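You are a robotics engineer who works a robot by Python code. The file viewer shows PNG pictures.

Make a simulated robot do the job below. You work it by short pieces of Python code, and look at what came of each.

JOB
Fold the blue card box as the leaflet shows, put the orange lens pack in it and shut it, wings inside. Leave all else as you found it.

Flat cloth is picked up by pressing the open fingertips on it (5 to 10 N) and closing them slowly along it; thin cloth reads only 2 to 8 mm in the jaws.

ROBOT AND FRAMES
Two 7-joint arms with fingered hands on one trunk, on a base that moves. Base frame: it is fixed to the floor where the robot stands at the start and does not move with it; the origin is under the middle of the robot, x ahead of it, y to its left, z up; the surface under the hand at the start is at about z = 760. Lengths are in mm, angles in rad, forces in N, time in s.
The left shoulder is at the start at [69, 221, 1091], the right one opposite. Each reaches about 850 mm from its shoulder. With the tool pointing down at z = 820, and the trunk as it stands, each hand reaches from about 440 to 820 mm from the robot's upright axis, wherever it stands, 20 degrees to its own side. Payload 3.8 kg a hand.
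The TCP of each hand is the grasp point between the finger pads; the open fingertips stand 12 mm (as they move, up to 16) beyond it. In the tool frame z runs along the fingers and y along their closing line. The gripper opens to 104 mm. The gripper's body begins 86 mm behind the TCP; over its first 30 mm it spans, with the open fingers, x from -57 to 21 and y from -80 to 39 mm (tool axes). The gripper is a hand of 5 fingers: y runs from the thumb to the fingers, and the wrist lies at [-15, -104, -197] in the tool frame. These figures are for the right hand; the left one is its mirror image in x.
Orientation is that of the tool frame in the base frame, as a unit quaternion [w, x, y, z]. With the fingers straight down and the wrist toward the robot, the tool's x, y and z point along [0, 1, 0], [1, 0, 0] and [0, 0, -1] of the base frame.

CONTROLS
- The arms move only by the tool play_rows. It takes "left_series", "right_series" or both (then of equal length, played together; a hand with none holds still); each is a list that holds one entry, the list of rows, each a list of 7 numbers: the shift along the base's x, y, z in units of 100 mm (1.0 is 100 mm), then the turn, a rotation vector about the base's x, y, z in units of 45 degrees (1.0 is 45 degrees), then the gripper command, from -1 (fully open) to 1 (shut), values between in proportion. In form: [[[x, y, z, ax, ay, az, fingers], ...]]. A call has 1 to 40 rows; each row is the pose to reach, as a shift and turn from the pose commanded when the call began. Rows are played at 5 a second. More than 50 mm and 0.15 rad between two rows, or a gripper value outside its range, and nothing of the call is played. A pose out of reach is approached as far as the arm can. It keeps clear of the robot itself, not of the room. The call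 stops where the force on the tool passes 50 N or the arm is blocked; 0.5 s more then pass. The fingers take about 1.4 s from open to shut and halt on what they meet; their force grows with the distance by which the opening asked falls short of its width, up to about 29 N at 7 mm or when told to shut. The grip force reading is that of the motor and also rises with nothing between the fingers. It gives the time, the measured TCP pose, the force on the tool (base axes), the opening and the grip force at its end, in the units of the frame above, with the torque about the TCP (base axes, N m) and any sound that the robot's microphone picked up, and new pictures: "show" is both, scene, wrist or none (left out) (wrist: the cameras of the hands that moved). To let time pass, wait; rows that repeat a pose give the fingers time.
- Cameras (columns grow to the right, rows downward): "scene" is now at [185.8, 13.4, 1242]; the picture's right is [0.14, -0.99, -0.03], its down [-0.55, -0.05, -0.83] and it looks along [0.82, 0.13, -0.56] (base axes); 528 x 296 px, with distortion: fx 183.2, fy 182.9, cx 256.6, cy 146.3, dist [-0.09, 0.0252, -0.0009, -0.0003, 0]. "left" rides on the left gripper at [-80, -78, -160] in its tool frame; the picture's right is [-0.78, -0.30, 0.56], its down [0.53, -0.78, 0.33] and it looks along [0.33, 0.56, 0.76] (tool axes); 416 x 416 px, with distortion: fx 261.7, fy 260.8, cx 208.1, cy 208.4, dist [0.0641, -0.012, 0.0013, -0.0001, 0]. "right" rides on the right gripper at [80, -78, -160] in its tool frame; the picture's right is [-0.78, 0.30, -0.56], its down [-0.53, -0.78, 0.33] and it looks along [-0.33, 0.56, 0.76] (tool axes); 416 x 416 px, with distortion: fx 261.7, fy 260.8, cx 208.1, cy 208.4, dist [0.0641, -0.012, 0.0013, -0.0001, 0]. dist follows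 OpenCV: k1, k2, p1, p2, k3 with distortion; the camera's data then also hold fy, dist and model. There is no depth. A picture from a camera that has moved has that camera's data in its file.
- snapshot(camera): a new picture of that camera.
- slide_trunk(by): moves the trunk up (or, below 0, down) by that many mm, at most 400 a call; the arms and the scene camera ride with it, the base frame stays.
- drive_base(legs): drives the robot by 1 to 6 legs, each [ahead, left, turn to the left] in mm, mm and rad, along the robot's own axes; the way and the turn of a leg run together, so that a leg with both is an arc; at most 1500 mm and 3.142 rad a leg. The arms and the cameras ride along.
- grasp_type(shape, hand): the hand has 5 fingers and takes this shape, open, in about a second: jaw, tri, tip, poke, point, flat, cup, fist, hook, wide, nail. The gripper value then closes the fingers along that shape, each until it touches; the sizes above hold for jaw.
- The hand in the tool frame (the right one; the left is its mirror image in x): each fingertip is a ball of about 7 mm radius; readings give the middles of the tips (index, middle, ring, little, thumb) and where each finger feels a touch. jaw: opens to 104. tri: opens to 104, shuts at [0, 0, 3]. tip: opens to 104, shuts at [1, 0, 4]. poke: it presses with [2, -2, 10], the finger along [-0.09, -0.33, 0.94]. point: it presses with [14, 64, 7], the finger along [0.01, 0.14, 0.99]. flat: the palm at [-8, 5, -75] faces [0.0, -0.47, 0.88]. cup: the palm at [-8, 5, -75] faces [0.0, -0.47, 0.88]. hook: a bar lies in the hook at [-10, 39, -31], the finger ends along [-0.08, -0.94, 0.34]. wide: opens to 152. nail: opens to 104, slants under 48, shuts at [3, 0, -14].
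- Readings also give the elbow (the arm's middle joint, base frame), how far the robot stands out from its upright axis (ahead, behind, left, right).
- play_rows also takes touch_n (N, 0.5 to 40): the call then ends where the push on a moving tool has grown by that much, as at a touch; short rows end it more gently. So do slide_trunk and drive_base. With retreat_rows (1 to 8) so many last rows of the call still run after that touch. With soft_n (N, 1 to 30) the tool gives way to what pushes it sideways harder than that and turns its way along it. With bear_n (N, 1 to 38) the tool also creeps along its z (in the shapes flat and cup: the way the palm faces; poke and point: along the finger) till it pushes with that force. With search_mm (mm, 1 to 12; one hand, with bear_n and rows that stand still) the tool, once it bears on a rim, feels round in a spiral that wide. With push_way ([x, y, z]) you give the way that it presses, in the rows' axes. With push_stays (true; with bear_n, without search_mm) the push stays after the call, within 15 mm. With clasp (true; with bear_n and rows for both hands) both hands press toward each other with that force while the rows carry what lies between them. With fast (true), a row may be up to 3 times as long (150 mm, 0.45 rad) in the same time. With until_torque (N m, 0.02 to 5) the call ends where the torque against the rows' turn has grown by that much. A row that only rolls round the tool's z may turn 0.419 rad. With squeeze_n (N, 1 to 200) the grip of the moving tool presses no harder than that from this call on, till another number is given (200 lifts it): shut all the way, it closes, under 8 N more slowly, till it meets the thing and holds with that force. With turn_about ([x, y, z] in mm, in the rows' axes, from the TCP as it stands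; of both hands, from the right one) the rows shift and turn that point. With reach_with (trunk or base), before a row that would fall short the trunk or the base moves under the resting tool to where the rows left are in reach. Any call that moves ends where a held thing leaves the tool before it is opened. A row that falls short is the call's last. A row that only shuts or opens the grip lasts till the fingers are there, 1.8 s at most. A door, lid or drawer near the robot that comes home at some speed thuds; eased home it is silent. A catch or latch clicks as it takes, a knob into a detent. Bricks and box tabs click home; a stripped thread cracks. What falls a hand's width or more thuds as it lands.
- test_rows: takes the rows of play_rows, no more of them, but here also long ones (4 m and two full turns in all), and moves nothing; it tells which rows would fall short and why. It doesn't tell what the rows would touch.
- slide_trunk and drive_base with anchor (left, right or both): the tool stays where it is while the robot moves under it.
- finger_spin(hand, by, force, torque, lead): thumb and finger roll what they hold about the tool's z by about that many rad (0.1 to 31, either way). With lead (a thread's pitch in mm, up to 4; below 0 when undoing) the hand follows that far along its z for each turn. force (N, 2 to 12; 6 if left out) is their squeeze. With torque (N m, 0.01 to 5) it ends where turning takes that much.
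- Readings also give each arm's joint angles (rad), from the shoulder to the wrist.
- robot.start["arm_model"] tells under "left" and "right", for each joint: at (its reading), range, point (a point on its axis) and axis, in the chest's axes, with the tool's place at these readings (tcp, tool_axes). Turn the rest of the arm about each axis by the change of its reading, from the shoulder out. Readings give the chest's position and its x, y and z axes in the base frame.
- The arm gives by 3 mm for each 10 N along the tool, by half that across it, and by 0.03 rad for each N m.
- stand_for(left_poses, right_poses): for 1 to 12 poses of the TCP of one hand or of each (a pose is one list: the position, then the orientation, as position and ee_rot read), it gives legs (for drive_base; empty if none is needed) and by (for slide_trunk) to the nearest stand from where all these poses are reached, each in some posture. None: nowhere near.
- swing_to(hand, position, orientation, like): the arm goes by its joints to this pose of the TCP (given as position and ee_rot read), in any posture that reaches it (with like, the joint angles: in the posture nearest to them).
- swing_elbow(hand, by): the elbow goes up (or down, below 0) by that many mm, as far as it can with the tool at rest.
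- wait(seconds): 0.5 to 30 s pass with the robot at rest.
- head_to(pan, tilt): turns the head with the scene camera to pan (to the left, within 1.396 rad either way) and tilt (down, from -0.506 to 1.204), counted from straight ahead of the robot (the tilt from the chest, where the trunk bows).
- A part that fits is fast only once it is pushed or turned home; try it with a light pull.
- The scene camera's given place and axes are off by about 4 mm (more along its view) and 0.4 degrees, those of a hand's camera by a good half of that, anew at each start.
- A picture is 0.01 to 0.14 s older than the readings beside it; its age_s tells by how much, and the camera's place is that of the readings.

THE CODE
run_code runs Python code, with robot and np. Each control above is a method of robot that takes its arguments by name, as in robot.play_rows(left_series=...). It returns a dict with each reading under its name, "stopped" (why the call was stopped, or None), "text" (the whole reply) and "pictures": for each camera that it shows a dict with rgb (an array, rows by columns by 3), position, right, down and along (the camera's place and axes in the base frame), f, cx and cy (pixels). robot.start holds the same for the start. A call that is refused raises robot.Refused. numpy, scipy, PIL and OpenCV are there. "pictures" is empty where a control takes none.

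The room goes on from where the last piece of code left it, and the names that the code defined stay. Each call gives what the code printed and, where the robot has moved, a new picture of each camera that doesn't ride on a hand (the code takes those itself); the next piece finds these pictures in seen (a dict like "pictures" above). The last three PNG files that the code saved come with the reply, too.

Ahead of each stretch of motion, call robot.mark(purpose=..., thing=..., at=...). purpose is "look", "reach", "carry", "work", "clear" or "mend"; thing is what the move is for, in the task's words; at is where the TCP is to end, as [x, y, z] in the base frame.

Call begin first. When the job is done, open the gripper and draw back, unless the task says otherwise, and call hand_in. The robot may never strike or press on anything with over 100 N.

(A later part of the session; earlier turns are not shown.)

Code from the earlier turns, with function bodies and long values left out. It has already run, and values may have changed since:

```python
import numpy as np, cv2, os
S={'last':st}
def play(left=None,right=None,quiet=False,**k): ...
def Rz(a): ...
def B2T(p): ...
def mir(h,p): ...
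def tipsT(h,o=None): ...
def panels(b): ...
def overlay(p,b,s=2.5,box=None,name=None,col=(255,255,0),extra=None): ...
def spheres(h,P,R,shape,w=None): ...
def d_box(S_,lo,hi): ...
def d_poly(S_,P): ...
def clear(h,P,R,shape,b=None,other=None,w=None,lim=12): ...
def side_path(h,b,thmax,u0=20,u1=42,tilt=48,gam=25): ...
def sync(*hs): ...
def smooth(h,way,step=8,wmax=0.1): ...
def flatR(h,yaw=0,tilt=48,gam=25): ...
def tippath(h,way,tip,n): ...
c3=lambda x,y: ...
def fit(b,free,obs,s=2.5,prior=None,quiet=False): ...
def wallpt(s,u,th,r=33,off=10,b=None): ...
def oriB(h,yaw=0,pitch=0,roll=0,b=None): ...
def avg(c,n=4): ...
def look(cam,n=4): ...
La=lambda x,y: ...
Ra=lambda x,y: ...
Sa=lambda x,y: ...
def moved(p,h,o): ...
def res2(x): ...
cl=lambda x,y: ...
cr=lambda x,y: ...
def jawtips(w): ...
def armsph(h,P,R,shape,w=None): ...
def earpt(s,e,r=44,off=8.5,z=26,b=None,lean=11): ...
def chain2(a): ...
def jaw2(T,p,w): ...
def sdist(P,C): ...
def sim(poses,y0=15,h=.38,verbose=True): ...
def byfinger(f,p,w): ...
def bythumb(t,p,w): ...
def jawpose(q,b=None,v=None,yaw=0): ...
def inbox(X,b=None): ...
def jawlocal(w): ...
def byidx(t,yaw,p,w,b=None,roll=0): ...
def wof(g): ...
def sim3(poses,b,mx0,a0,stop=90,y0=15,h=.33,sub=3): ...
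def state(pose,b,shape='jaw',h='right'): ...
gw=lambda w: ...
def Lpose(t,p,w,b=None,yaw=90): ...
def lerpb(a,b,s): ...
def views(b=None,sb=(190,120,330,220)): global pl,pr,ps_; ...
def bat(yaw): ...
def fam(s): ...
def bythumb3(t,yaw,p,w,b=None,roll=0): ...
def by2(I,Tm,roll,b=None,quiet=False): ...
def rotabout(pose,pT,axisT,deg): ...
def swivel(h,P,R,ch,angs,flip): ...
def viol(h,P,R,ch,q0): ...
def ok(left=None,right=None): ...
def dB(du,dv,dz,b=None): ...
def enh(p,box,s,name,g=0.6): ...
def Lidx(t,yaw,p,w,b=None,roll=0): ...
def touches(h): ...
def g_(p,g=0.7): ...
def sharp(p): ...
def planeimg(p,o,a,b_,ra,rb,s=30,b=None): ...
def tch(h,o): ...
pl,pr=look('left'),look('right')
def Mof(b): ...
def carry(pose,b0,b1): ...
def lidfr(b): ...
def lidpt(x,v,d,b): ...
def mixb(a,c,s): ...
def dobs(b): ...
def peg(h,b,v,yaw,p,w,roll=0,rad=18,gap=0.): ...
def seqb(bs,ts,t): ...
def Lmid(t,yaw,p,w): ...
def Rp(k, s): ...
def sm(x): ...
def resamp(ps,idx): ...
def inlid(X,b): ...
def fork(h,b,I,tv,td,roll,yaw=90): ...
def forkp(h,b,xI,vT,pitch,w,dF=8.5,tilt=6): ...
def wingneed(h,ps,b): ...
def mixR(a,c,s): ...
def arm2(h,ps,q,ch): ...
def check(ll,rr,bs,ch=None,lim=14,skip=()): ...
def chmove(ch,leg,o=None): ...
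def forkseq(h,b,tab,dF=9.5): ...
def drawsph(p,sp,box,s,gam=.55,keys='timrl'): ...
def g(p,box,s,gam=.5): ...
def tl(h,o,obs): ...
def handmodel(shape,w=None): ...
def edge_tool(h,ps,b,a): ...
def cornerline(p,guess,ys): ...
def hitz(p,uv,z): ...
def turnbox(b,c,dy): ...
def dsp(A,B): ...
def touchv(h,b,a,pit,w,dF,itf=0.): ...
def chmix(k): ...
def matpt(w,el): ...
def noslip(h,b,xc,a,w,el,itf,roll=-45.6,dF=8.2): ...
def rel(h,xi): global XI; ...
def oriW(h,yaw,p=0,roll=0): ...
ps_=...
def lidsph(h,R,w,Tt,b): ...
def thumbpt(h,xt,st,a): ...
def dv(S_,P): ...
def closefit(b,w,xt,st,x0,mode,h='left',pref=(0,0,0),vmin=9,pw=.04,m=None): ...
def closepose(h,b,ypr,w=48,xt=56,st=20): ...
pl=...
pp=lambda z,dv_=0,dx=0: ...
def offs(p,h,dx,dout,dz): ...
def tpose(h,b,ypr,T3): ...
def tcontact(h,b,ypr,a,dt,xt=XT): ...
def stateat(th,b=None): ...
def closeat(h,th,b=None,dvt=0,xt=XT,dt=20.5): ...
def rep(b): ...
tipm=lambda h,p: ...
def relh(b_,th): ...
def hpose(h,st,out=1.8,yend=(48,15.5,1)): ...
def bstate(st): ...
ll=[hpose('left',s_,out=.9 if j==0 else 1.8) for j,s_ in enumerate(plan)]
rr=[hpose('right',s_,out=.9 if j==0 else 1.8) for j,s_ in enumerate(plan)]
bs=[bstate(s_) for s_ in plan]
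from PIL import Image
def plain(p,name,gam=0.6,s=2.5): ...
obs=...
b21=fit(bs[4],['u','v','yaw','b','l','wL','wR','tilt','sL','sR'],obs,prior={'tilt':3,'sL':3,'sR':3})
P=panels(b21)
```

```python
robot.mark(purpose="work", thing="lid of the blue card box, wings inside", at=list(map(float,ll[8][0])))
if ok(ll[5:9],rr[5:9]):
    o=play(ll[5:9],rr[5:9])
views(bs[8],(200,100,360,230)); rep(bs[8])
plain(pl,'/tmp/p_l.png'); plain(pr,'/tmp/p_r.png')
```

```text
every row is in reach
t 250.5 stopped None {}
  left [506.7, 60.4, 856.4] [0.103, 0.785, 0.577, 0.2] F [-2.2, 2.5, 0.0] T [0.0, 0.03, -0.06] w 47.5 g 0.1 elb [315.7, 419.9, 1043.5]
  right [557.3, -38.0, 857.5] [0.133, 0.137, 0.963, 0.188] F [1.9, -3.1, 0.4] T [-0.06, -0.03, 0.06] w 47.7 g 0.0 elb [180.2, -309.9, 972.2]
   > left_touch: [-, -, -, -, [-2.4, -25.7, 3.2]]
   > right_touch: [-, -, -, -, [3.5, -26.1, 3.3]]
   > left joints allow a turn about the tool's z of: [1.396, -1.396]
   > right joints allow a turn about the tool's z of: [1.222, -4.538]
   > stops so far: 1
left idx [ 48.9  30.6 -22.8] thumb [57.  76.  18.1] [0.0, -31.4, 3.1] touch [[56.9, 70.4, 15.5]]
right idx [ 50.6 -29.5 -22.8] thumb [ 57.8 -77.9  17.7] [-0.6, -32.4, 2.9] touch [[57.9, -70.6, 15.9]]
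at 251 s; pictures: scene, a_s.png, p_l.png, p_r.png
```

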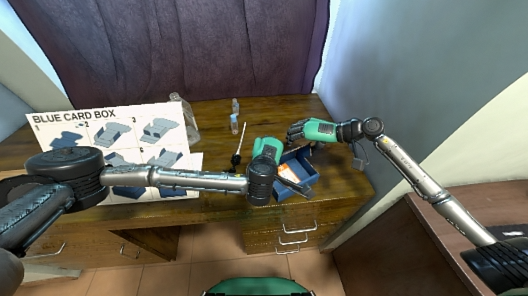

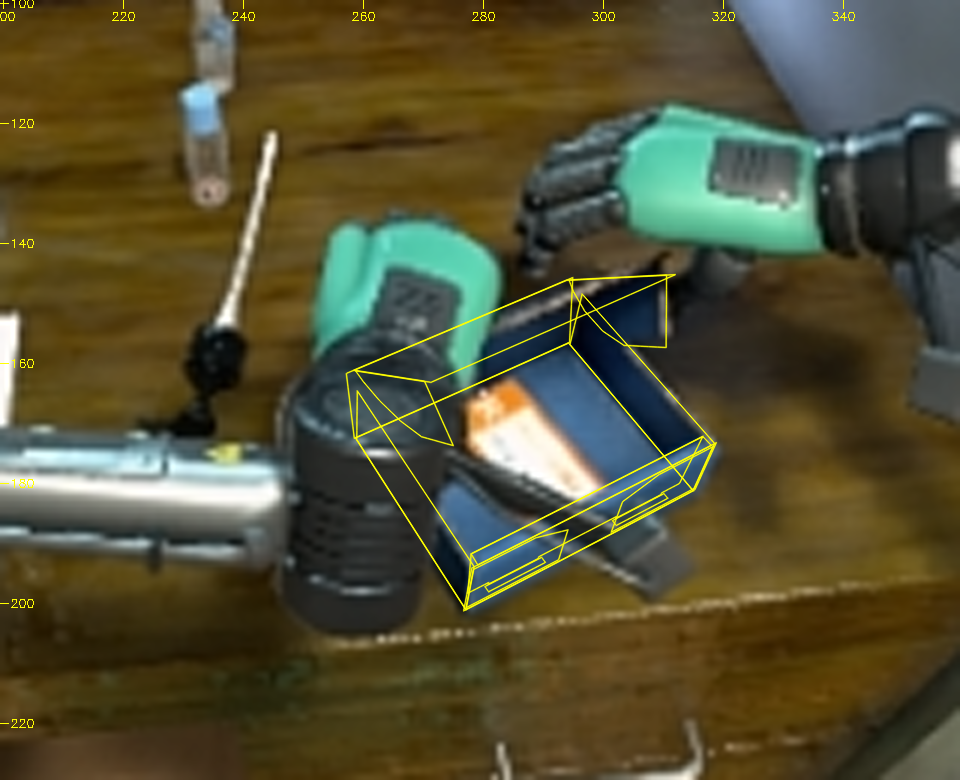

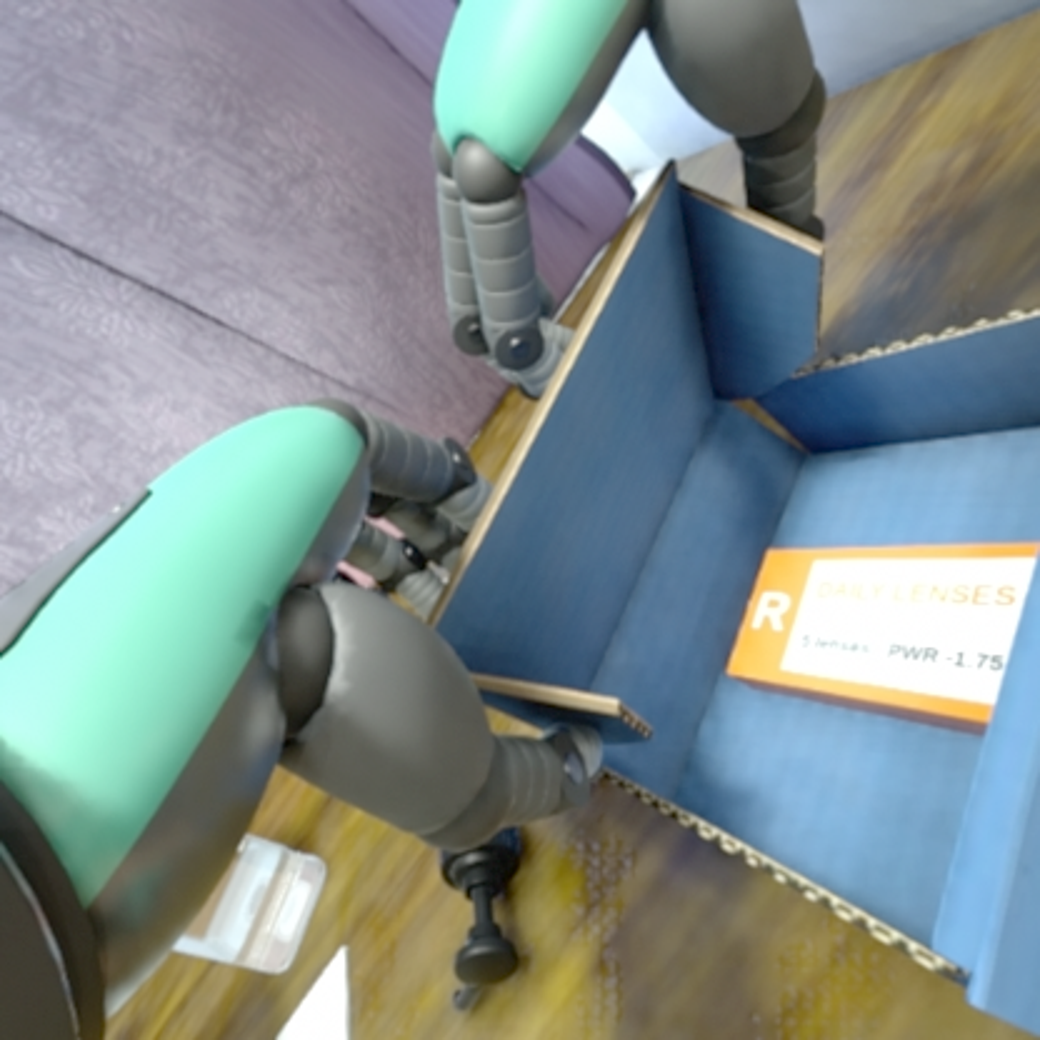

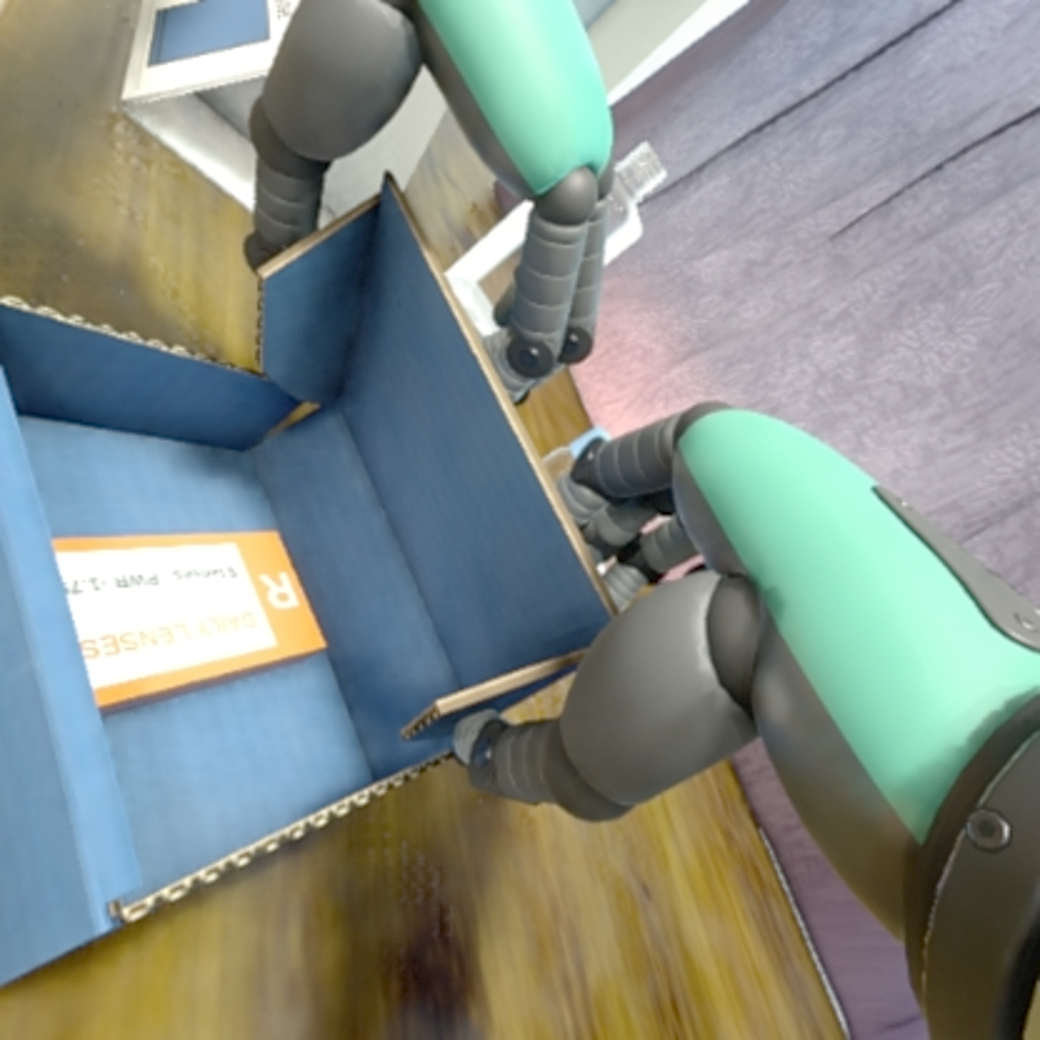

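```python
obs=[(pl,'l',3,(673,163)),(pl,'wR',2,(822,247)),(pl,'wR',3,(820,345)),(pl,'b',0,(808,453)),(pl,'sL',(2,3),(960,976)),(pl,'sL',(2,3),(620,781)),(pl,'wL',2,(619,706)),(pl,'wL',3,(652,733)),(pl,'sR',(2,3),(1036,312)),(pl,'sR',(2,3),(820,367)),(pl,'l',(2,3),(440,615)),(pl,'l',(0,1),(650,560)),(pl,'base',(1,2),(680,780)),
(pr,'l',2,(388,174)),(pr,'wL',2,(259,274)),(pr,'wL',3,(260,360)),(pr,'b',1,(250,450)),(pr,'sR',(2,3),(445,757)),(pr,'sR',(2,3),(130,912)),(pr,'wR',2,(437,707)),(pr,'wR',3,(403,735)),(pr,'sL',(2,3),(5,301)),(pr,'sL',(2,3),(230,366)),(pr,'base',(1,2),(372,775)),(pr,'l',(2,3),(610,605)),(pr,'l',(0,1),(400,550))]
b22=fit(dict(bs[8],u=31,b=72,l=58),['u','v','yaw','b','l','wL','wR','tilt','sL','sR'],obs,prior={'tilt':3,'sL':3,'sR':3})
overlay(pl,b22,name='/tmp/a_l.png'); overlay(pr,b22,name='/tmp/a_r.png'); overlay(ps_,b22,s=6,box=(200,100,360,230),name='/tmp/a_s.png')
rep(b22)
P=panels(b22)
for k in('wL','wR','b','sL','sR'): print(k,inbox(P[k],b22).tolist())
```

```text
{'u': 37.8, 'v': -36.6, 'yaw': 21.5, 'sL': 90.6, 'sR': 88.8, 'eL': np.float64(90.0), 'eR': np.float64(90.0), 'f': np.float64(90.0), 't': np.float64(90.0), 'i': np.float64(90.0), 'b': 86.8, 'l': 39.8, 'wL': 107.7, 'wR': 97.4, 'tilt': -1.1, 'z': 0, 'roll': 0} res [0.1, -3.0, -0.2, -1.0, -1.5, 0.4, -1.3, 2.1, 0.2, -0.7, -1.6, -0.6, -0.7, 0.4, 1.3, -0.3, 2.4, -2.9, -0.1, -1.8, 0.5, 0.1, -0.3, -1.6, 1.6, -1.0, 2.2, -0.6, 0.0, -0.3, 0.1, -1.5, 0.3, -0.2, 1.1, 1.4, -2.8, -0.5]
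left idx [ 50.1  29.6 -20.2] thumb [52.1 75.  21.3] [0.0, -31.4, 3.1] touch [[52.3, 69.4, 18.8]]
right idx [ 51.9 -30.6 -19.9] thumb [ 53.  -78.9  21.3] [-0.6, -32.4, 2.9] touch [[53.4, -71.6, 19.6]]
wL [[124.7, 72.4, 53.7], [67.7, 72.4, 133.5], [45.6, 60.5, 100.6], [68.9, 60.5, 68.0], [86.1, 63.0, 56.9], [104.1, 66.6, 51.4], [118.1, 70.3, 51.5]]
wR [[124.7, -72.4, 53.7], [67.7, -72.4, 133.5], [44.4, -67.4, 99.7], [67.6, -67.4, 67.1], [85.1, -68.4, 56.2], [103.5, -70.0, 50.9], [117.8, -71.5, 51.3]]
b [[122.5, -77.0, -0.9], [122.5, 77.0, -0.9], [126.4, 77.0, 51.3], [126.4, -77.0, 51.3]]
sL [[0.0, 76.2, 1.5], [121.0, 76.2, -0.8], [121.9, 75.7, 47.5], [0.9, 75.7, 49.8]]
sR [[0.0, -76.2, 1.5], [121.0, -76.2, -0.8], [121.9, -77.2, 47.5], [0.9, -77.2, 49.8]]
at 251 s; pictures: a_l.png, a_r.png, a_s.png
```

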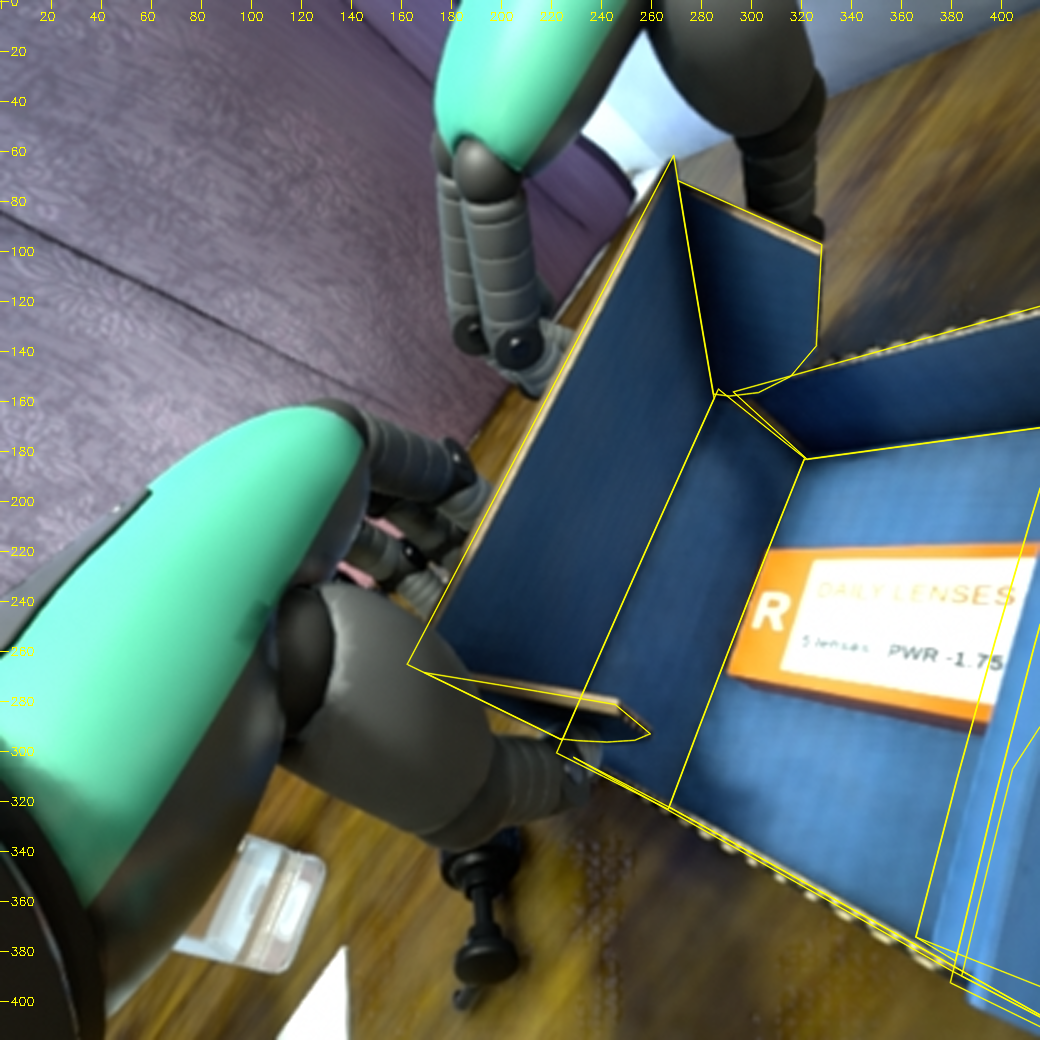

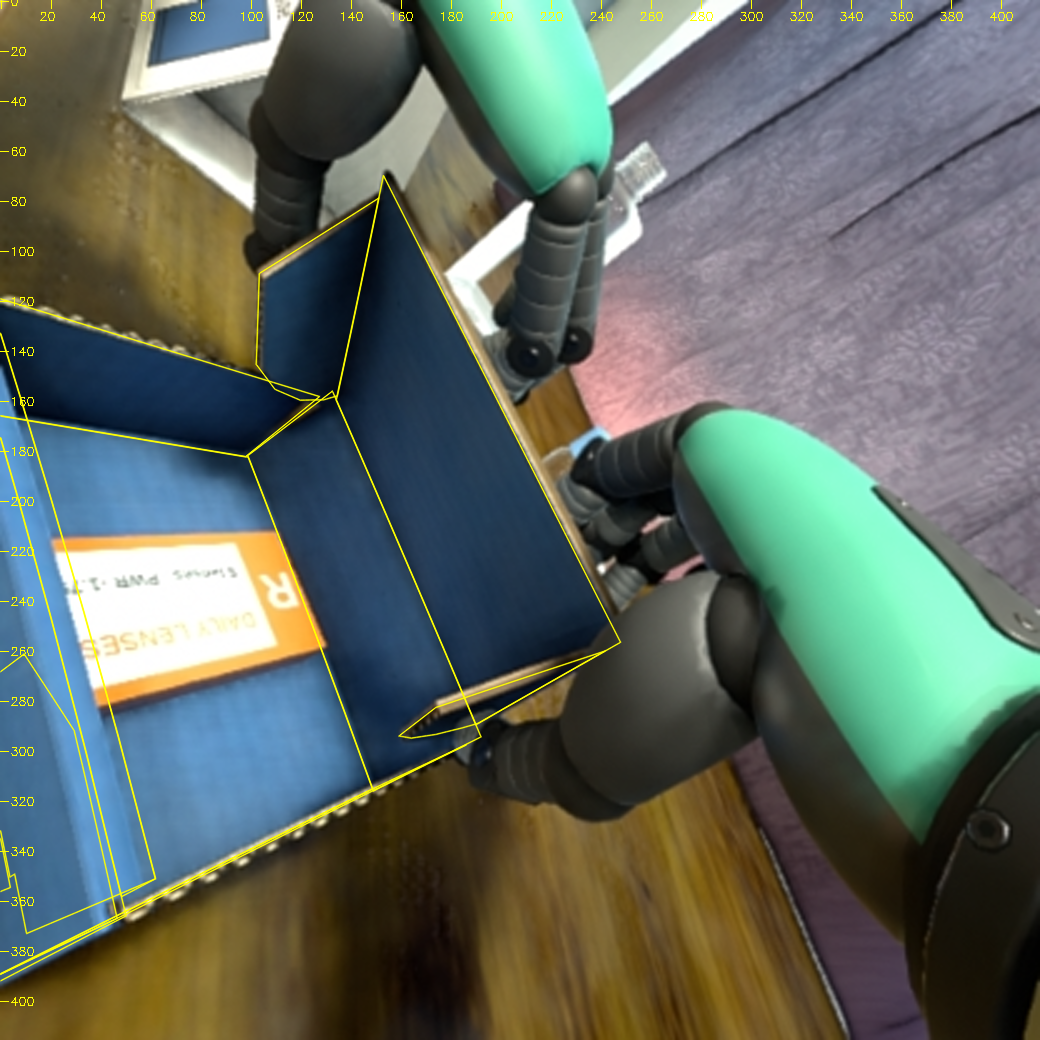

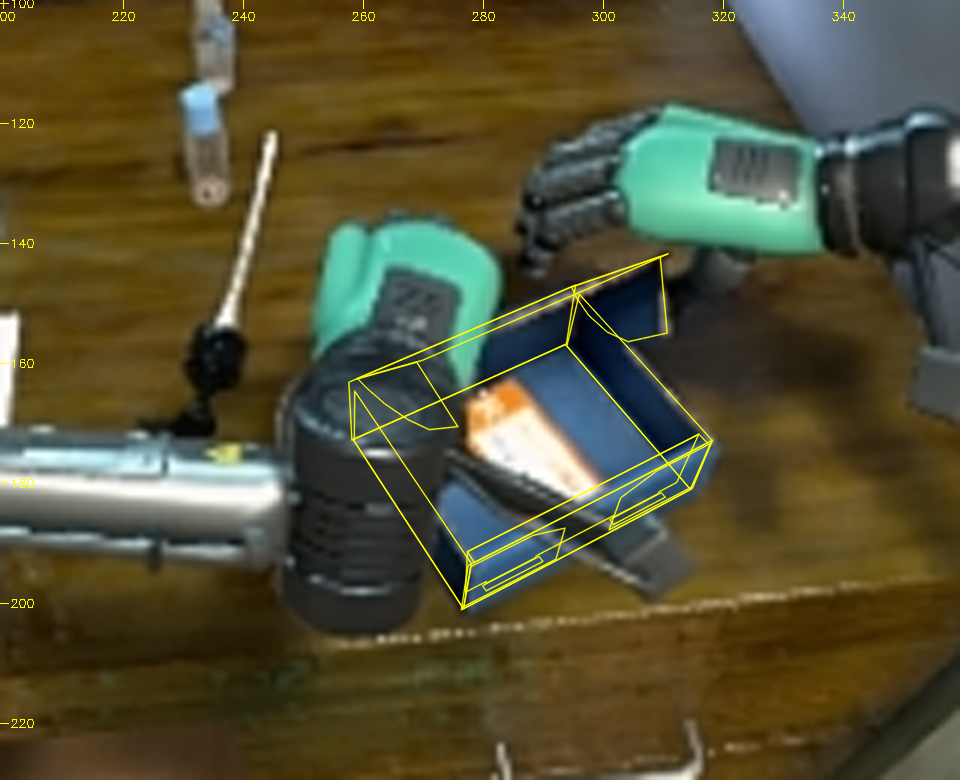

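```python
obs2=obs+[(pl,'sL',3,(972,982)),(pr,'sR',3,(116,915)),(pl,'sR',(1,2),(760,405)),(pl,'b',(0,3),(738,404)),(pr,'sL',(1,2),(298,406)),(pr,'b',(1,2),(318,407))]
b22=fit(dict(bs[8],u=31,b=72,l=58,sL=91,sR=89.5),['u','v','yaw','b','l','wL','wR','tilt'],obs2,prior={'tilt':.3})
overlay(pl,b22,name='/tmp/a_l.png'); overlay(pr,b22,name='/tmp/a_r.png'); overlay(ps_,b22,s=6,box=(200,100,360,230),name='/tmp/a_s.png')
rep(b22)
P=panels(b22)
for k in('wL','wR','b','sL','sR'): print(k,inbox(P[k],b22).tolist())
for h in('left','right'): print(h,inbox(tipsT(h),b22).tolist())
```

```text
{'u': 35.9, 'v': -37.4, 'yaw': 21.6, 'sL': 91, 'sR': 89.5, 'eL': np.float64(90.0), 'eR': np.float64(90.0), 'f': np.float64(90.0), 't': np.float64(90.0), 'i': np.float64(90.0), 'b': 82.9, 'l': 43.9, 'wL': 107.7, 'wR': 97.1, 'tilt': -0.4, 'z': 0, 'roll': 0} res [0.3, -3.3, -0.3, -0.8, -2.5, 0.4, -0.7, 1.3, 0.7, -0.6, -1.5, -0.3, -1.5, 0.2, 1.0, -0.1, 2.2, -4.4, 0.3, -2.3, -0.3, -0.0, -0.3, -0.9, 1.5, -1.9, 1.1, -1.5, -0.9, -0.3, 0.4, -0.6, 0.1, -0.1, 0.5, 1.6, -2.9, -1.9, -0.5, -1.1, -1.5, 0.9, 2.1, 0.6, -0.7, 1.6]
left idx [ 49.3  29.4 -19.6] thumb [51.9 75.  21.8] [0.0, -31.4, 3.1] touch [[52.1, 69.3, 19.3]]
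right idx [ 51.1 -30.7 -19.3] thumb [ 53. -79.  22.] [-0.6, -32.4, 2.9] touch [[53.3, -71.7, 20.2]]
wL [[127.5, 72.4, 54.9], [69.4, 72.4, 133.8], [47.8, 60.5, 100.5], [71.5, 60.5, 68.3], [88.9, 63.0, 57.5], [107.0, 66.6, 52.2], [121.0, 70.3, 52.6]]
wR [[127.5, -72.4, 54.9], [69.4, -72.4, 133.8], [46.5, -67.6, 99.6], [70.3, -67.6, 67.4], [87.9, -68.6, 56.8], [106.4, -70.1, 51.8], [120.8, -71.5, 52.4]]
b [[122.5, -77.0, 0.6], [122.5, 77.0, 0.6], [129.3, 77.0, 52.5], [129.3, -77.0, 52.5]]
sL [[0.0, 76.2, 1.5], [121.0, 76.2, 0.7], [121.3, 75.4, 48.9], [0.3, 75.4, 49.8]]
sR [[-0.0, -76.2, 1.5], [121.0, -76.2, 0.7], [121.3, -76.6, 49.0], [0.3, -76.6, 49.8]]
left [[115.9, 29.4, 103.8], [126.9, 40.3, 107.1], [136.8, 52.3, 114.1], [143.3, 62.6, 128.8], [81.0, 75.0, 81.3]]
right [[114.5, -30.7, 105.1], [125.8, -42.0, 108.8], [136.5, -54.9, 115.8], [142.7, -65.0, 130.3], [80.2, -79.0, 82.1]]
at 251 s; pictures: a_l.png, a_r.png, a_s.png
```

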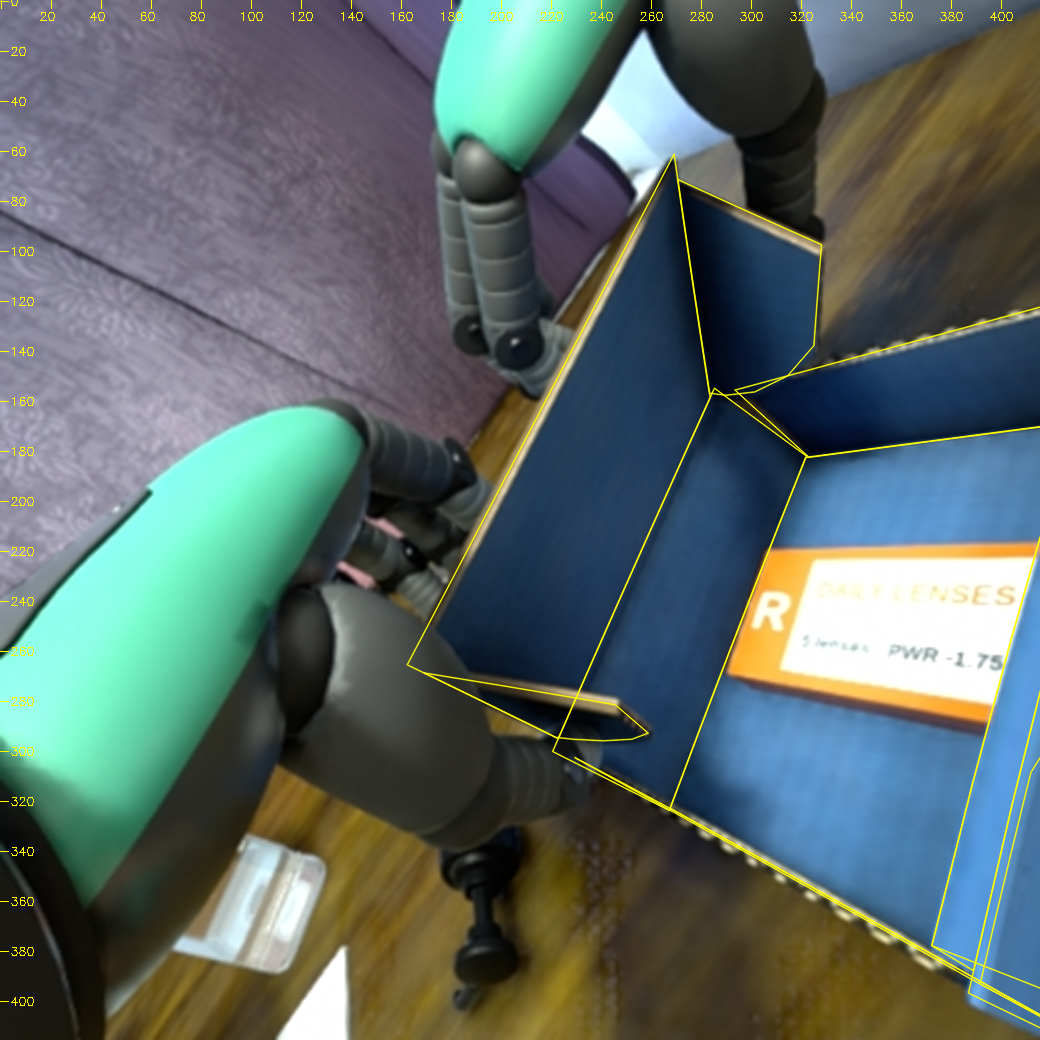

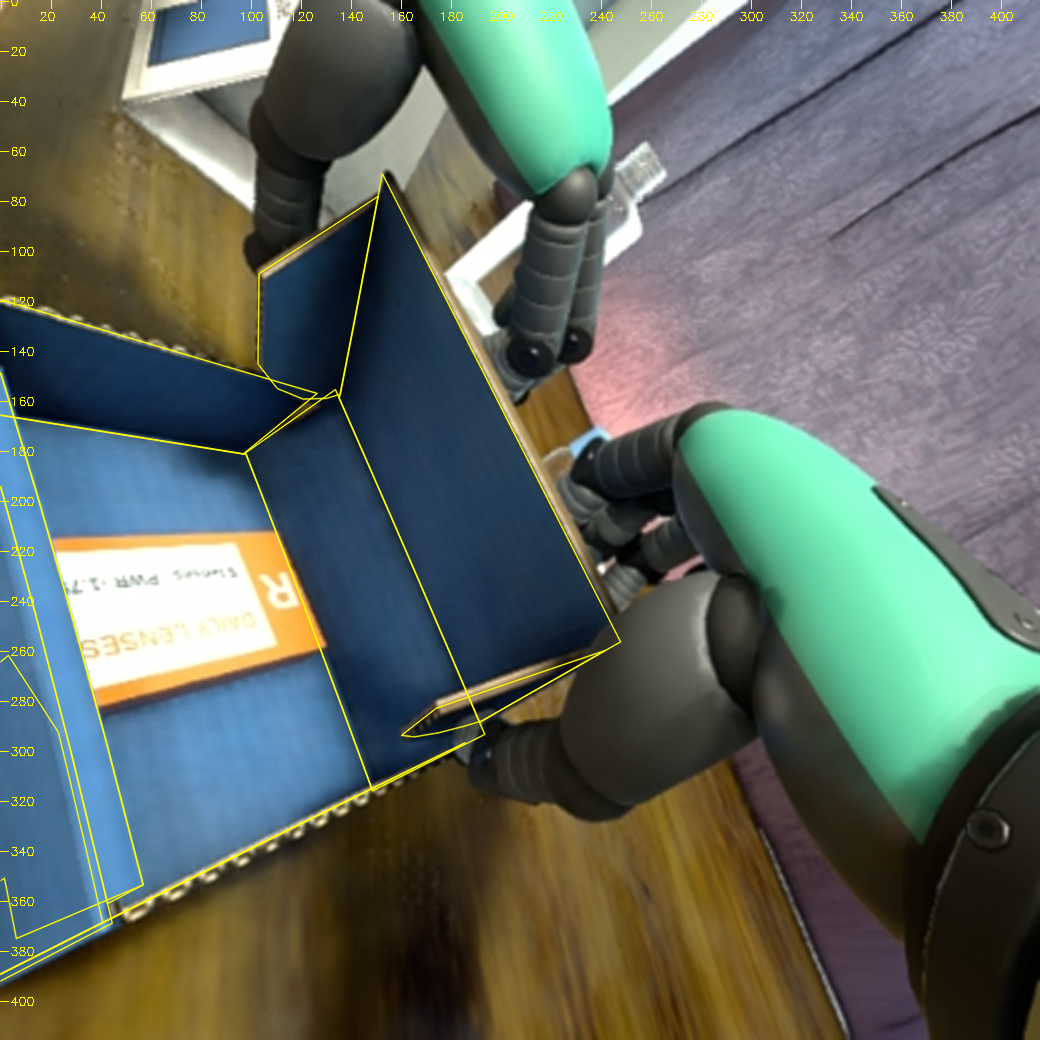

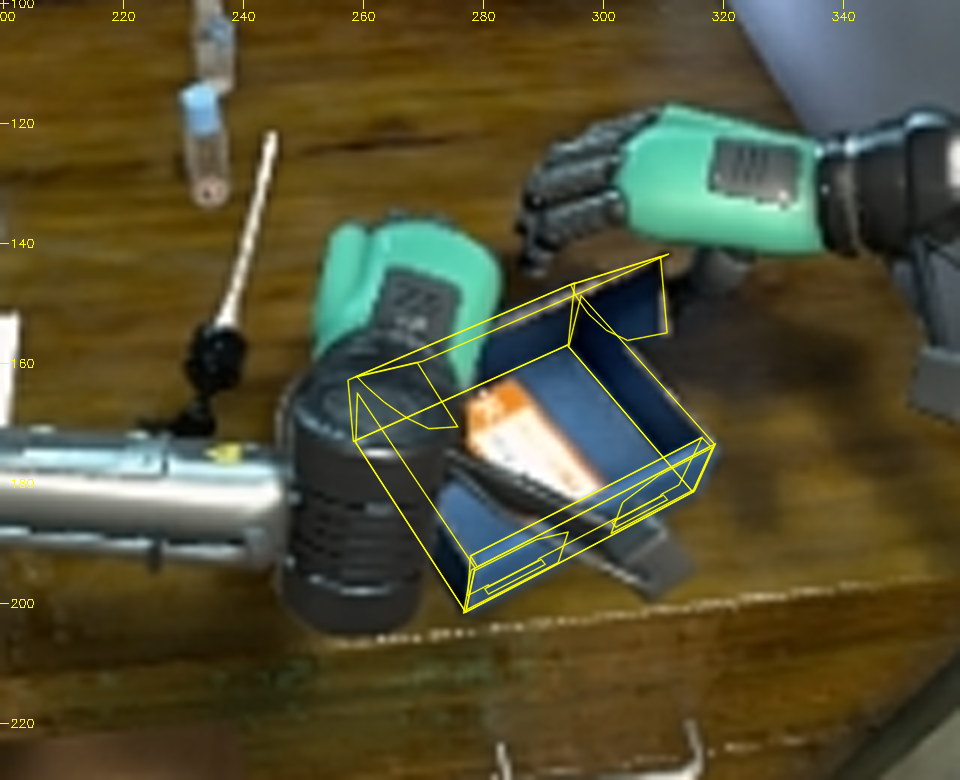

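```python
b22.update(tilt=0,b=82.5,l=44.3)
def tipspose(h,p,w=48):
    m=handmodel('jaw',w); return {k:B2T(p[0]+p[1].apply(mir(h,m[k][-1,:3]))) for k in 'imrlt'}
for h,ps in(('left',ll),('right',rr)):
    print(h,'model now',inbox(tipspose(h,ps[8])['t'],b22),inbox(tipspose(h,ps[8])['i'],b22),'meas',inbox(tipsT(h)[4],b22),inbox(tipsT(h)[0],b22))
    for j,(b_,th) in zip((9,10,11),((85,133),(87,139),(88,145))):
        bb=dict(b22,b=b_,l=th-b_); t=tipspose(h,ps[j])
        print(' ',j,'thumb box',inbox(t['t'],bb),'lid',inlid(t['t'],bb),'idx',inlid(t['i'],bb),'mid',inlid(t['m'],bb),'ring',inlid(t['r'],bb))
```

```text
left model now [79.1 73.  81.2] [114.5  25.7 103.9] meas [81.  75.  81.3] [115.9  29.4 103.8]
  9 thumb box [73.4 72.9 75.4] lid [52.6 72.9 24.4] idx [ 42.5  25.1 -15.9] mid [ 35.9  37.1 -26. ] ring [ 32.4  49.3 -37. ]
  10 thumb box [68.8 72.9 70.1] lid [53.4 72.9 24.7] idx [ 37.1  24.5 -12.8] mid [ 28.3  36.2 -21.4] ring [ 22.4  48.2 -31.6]
  11 thumb box [65.6 72.8 64.5] lid [54.2 72.8 24.9] idx [32.8 24.  -9.3] mid [ 22.4  35.5 -16.2] ring [ 14.6  47.4 -25.2]
right model now [ 80.6 -78.2  81.2] [115.1 -30.3 103.9] meas [ 80.2 -79.   82.1] [114.5 -30.7 105.1]
  9 thumb box [ 75.  -78.3  75.4] lid [ 51.5 -78.3  23.2] idx [ 42.1 -29.8 -16.3] mid [ 35.3 -41.5 -26.6] ring [ 31.7 -53.5 -37.8]
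  10 thumb box [ 70.4 -78.3  70.1] lid [ 52.2 -78.3  23.6] idx [ 36.7 -29.2 -13.2] mid [ 27.7 -40.7 -21.9] ring [ 21.6 -52.5 -32.3]
  11 thumb box [ 67.2 -78.4  64.5] lid [ 52.9 -78.4  24. ] idx [ 32.4 -28.8  -9.6] mid [ 21.8 -40.  -16.7] ring [ 13.7 -51.6 -25.8]
at 251 s; pictures: none, as the robot has not moved
```

```python
robot.mark(purpose="work", thing="lid of the blue card box, wings inside", at=list(map(float,ll[11][0])))
if ok(ll[9:],rr[9:]):
    o=play(ll[9:],rr[9:])
b23=dict(b22,b=88,l=57)
views(b23,(200,100,360,230)); rep(b23)
plain(pl,'/tmp/p_l.png'); plain(pr,'/tmp/p_r.png')
```

```text
every row is in reach
t 251.6 stopped None {}
  left [497.4, 52.5, 834.9] [0.114, 0.81, 0.572, 0.067] F [-1.4, 2.5, 1.0] T [0.01, 0.07, -0.05] w 47.7 g 0.0 elb [305.8, 444.3, 1043.2]
  right [546.5, -41.8, 834.7] [0.008, 0.117, 0.984, 0.136] F [1.2, -2.6, 0.4] T [0.0, -0.01, 0.06] w 48.1 g 0.1 elb [213.9, -296.2, 982.4]
   > left_touch: [-, -, -, -, [-4.6, -27.3, 2.7]]
   > right_touch: [-, -, -, -, [3.9, -26.7, 4.5]]
   > left joints allow a turn about the tool's z of: [1.222, -1.92]
   > right joints allow a turn about the tool's z of: [0.698, -5.411]
   > stops so far: 1
left idx [31.5 25.8 -9.1] thumb [52.8 73.2 25.1] [-0.2, -32.0, 3.2] touch [[54.1, 67.0, 23.8]]
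right idx [ 32.4 -28.1  -8.5] thumb [ 53.4 -76.5  25.7] [1.4, -32.0, 2.9] touch [[51.9, -70.7, 24.8]]
at 252 s; pictures: scene, a_s.png, p_l.png, p_r.png
```

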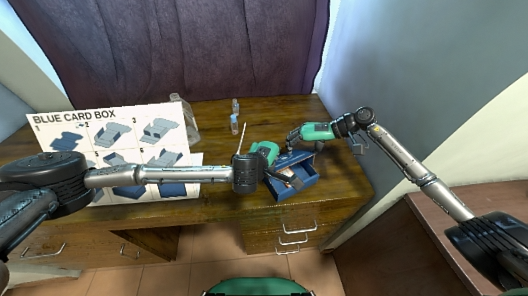

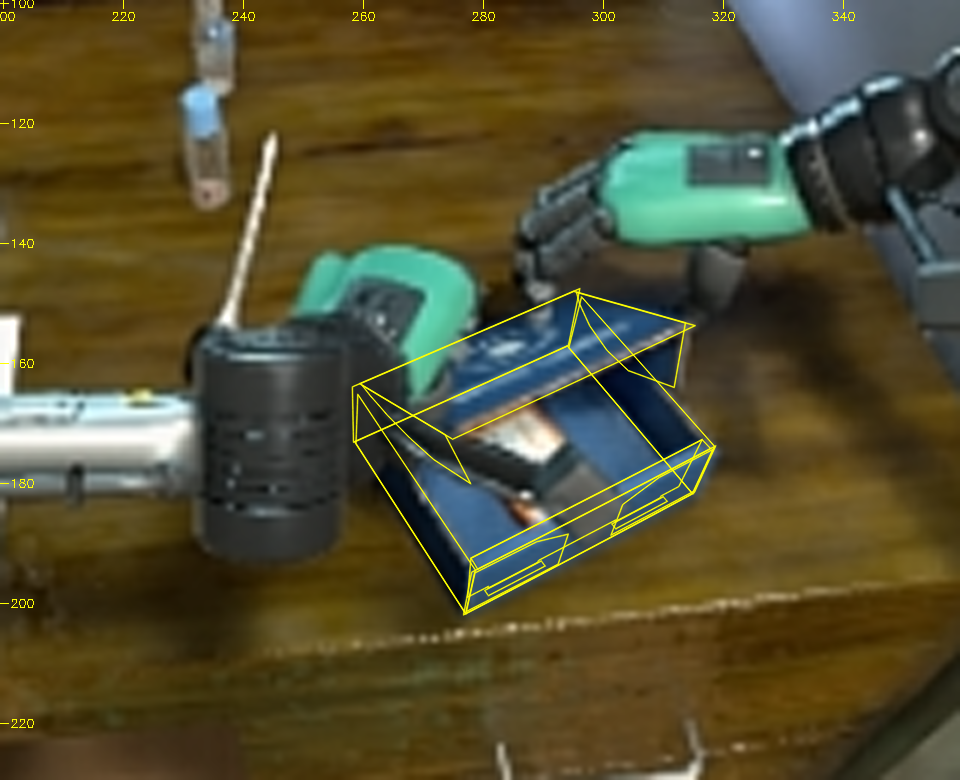

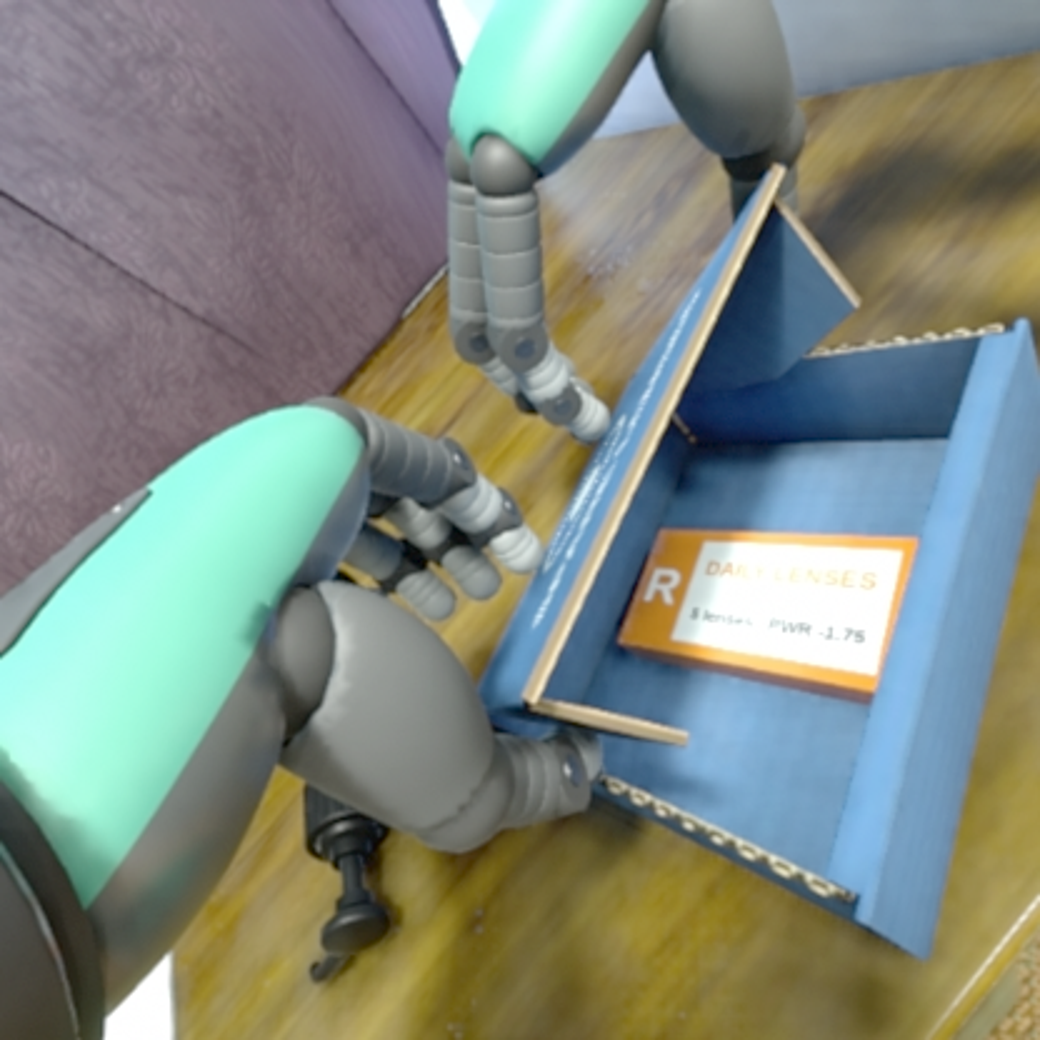

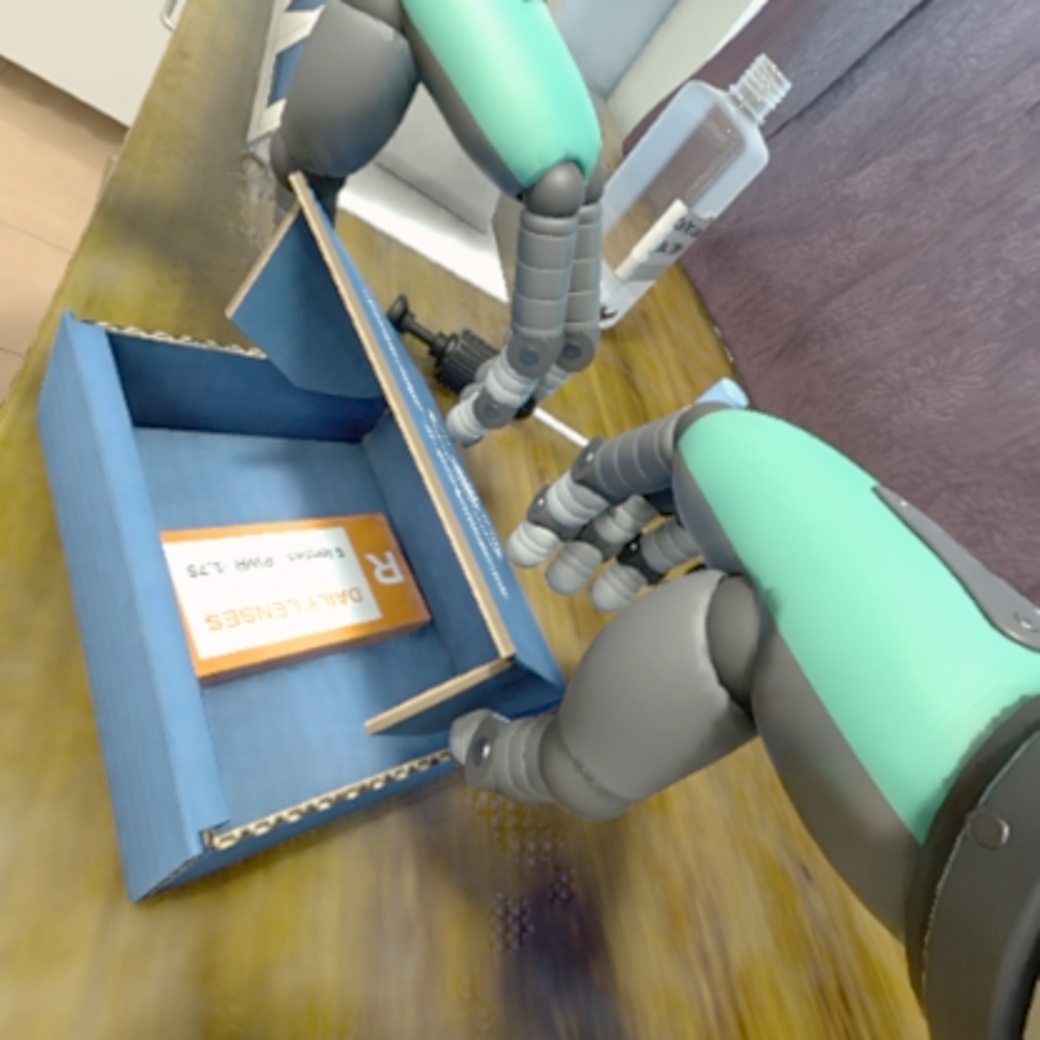

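```python
obs=[(pl,'l',3,(778,168)),(pl,'l',2,(531,703)),(pl,'wR',2,(858,302)),(pl,'wL',2,(688,738)),(pl,'b',0,(695,444)),(pl,'sL',3,(860,903)),(pl,'sL',(2,3),(620,787)),(pl,'sR',(2,3),(830,351)),(pl,'sR',(2,3),(995,328)),(pl,'f',1,(925,955)),
(pr,'l',2,(295,177)),(pr,'l',3,(509,656)),(pr,'wL',2,(229,314)),(pr,'wR',2,(367,728)),(pr,'b',1,(360,443)),(pr,'sR',3,(207,845)),(pr,'sR',(2,3),(445,760)),(pr,'sL',(2,3),(250,353)),(pr,'sL',(2,3),(105,327)),(pr,'f',0,(136,899)),(pr,'l',0,(565,690)),(pl,'l',1,(480,690))]
b23=fit(b23,['u','v','yaw','b','l','wL','wR','tilt'],obs,prior={'tilt':.3,'b':4})
overlay(pl,b23,name='/tmp/a_l.png'); overlay(pr,b23,name='/tmp/a_r.png')
rep(b23)
P=panels(b23)
for k in('wL','wR','b'): print(k,inbox(P[k],b23).tolist())
for h in('left','right'): print(h,inbox(tipsT(h),b23).tolist(),np.round(S['last'][h+'_joint angles'],2))
```

```text
{'u': 36.9, 'v': -37.5, 'yaw': 21.6, 'sL': 91, 'sR': 89.5, 'eL': np.float64(90.0), 'eR': np.float64(90.0), 'f': np.float64(90.0), 't': np.float64(90.0), 'i': np.float64(90.0), 'b': 89.3, 'l': 53.6, 'wL': 105.3, 'wR': 95.2, 'tilt': -0.3, 'z': 0, 'roll': 0} res [-0.1, -0.7, -0.4, -2.1, -2.3, -0.1, -1.7, -0.3, -1.2, 1.5, -0.1, -1.4, -0.1, -0.3, -0.2, -1.1, 0.3, -3.0, -0.3, -2.2, 0.7, -2.1, 0.2, 0.1, 0.2, -1.0, 0.4, -2.5, 0.2, -3.2, 0.1, 0.6, 0.0, 0.9, -0.0, -0.0, -4.7, 6.9]
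left idx [32.3 26.3 -8.3] thumb [52.1 73.7 26.8] [-0.2, -32.0, 3.2] touch [[53.4, 67.5, 25.6]]
right idx [ 33.1 -27.6  -7.6] thumb [ 52.6 -76.1  27.4] [1.4, -32.0, 2.9] touch [[51.2, -70.2, 26.4]]
wL [[121.0, 72.4, 55.0], [43.2, 72.4, 114.5], [31.4, 62.1, 76.1], [63.2, 62.1, 51.8], [83.0, 64.2, 46.4], [102.0, 67.4, 46.5], [115.3, 70.6, 50.8]]
wR [[121.0, -72.4, 55.0], [43.2, -72.4, 114.5], [30.7, -68.9, 75.1], [62.5, -68.9, 50.8], [82.4, -69.6, 45.6], [101.6, -70.7, 46.0], [115.2, -71.8, 50.6]]
b [[122.5, -77.0, 0.9], [122.5, 77.0, 0.9], [123.4, 77.0, 53.2], [123.4, -77.0, 53.2]]
left [[102.8, 26.3, 79.3], [115.1, 36.5, 78.9], [127.0, 48.1, 82.6], [137.9, 58.4, 94.5], [65.7, 73.7, 63.5]] [ 1.22  0.54 -1.63  1.98  0.18 -1.15  1.4 ]
right [[101.8, -27.6, 79.3], [114.4, -38.1, 79.4], [127.5, -50.3, 82.6], [137.9, -60.4, 94.4], [65.0, -76.1, 63.3]] [ 0.69  0.69 -0.58  1.5  -1.51  1.17  2.07]
at 252 s; pictures: a_l.png, a_r.png
```

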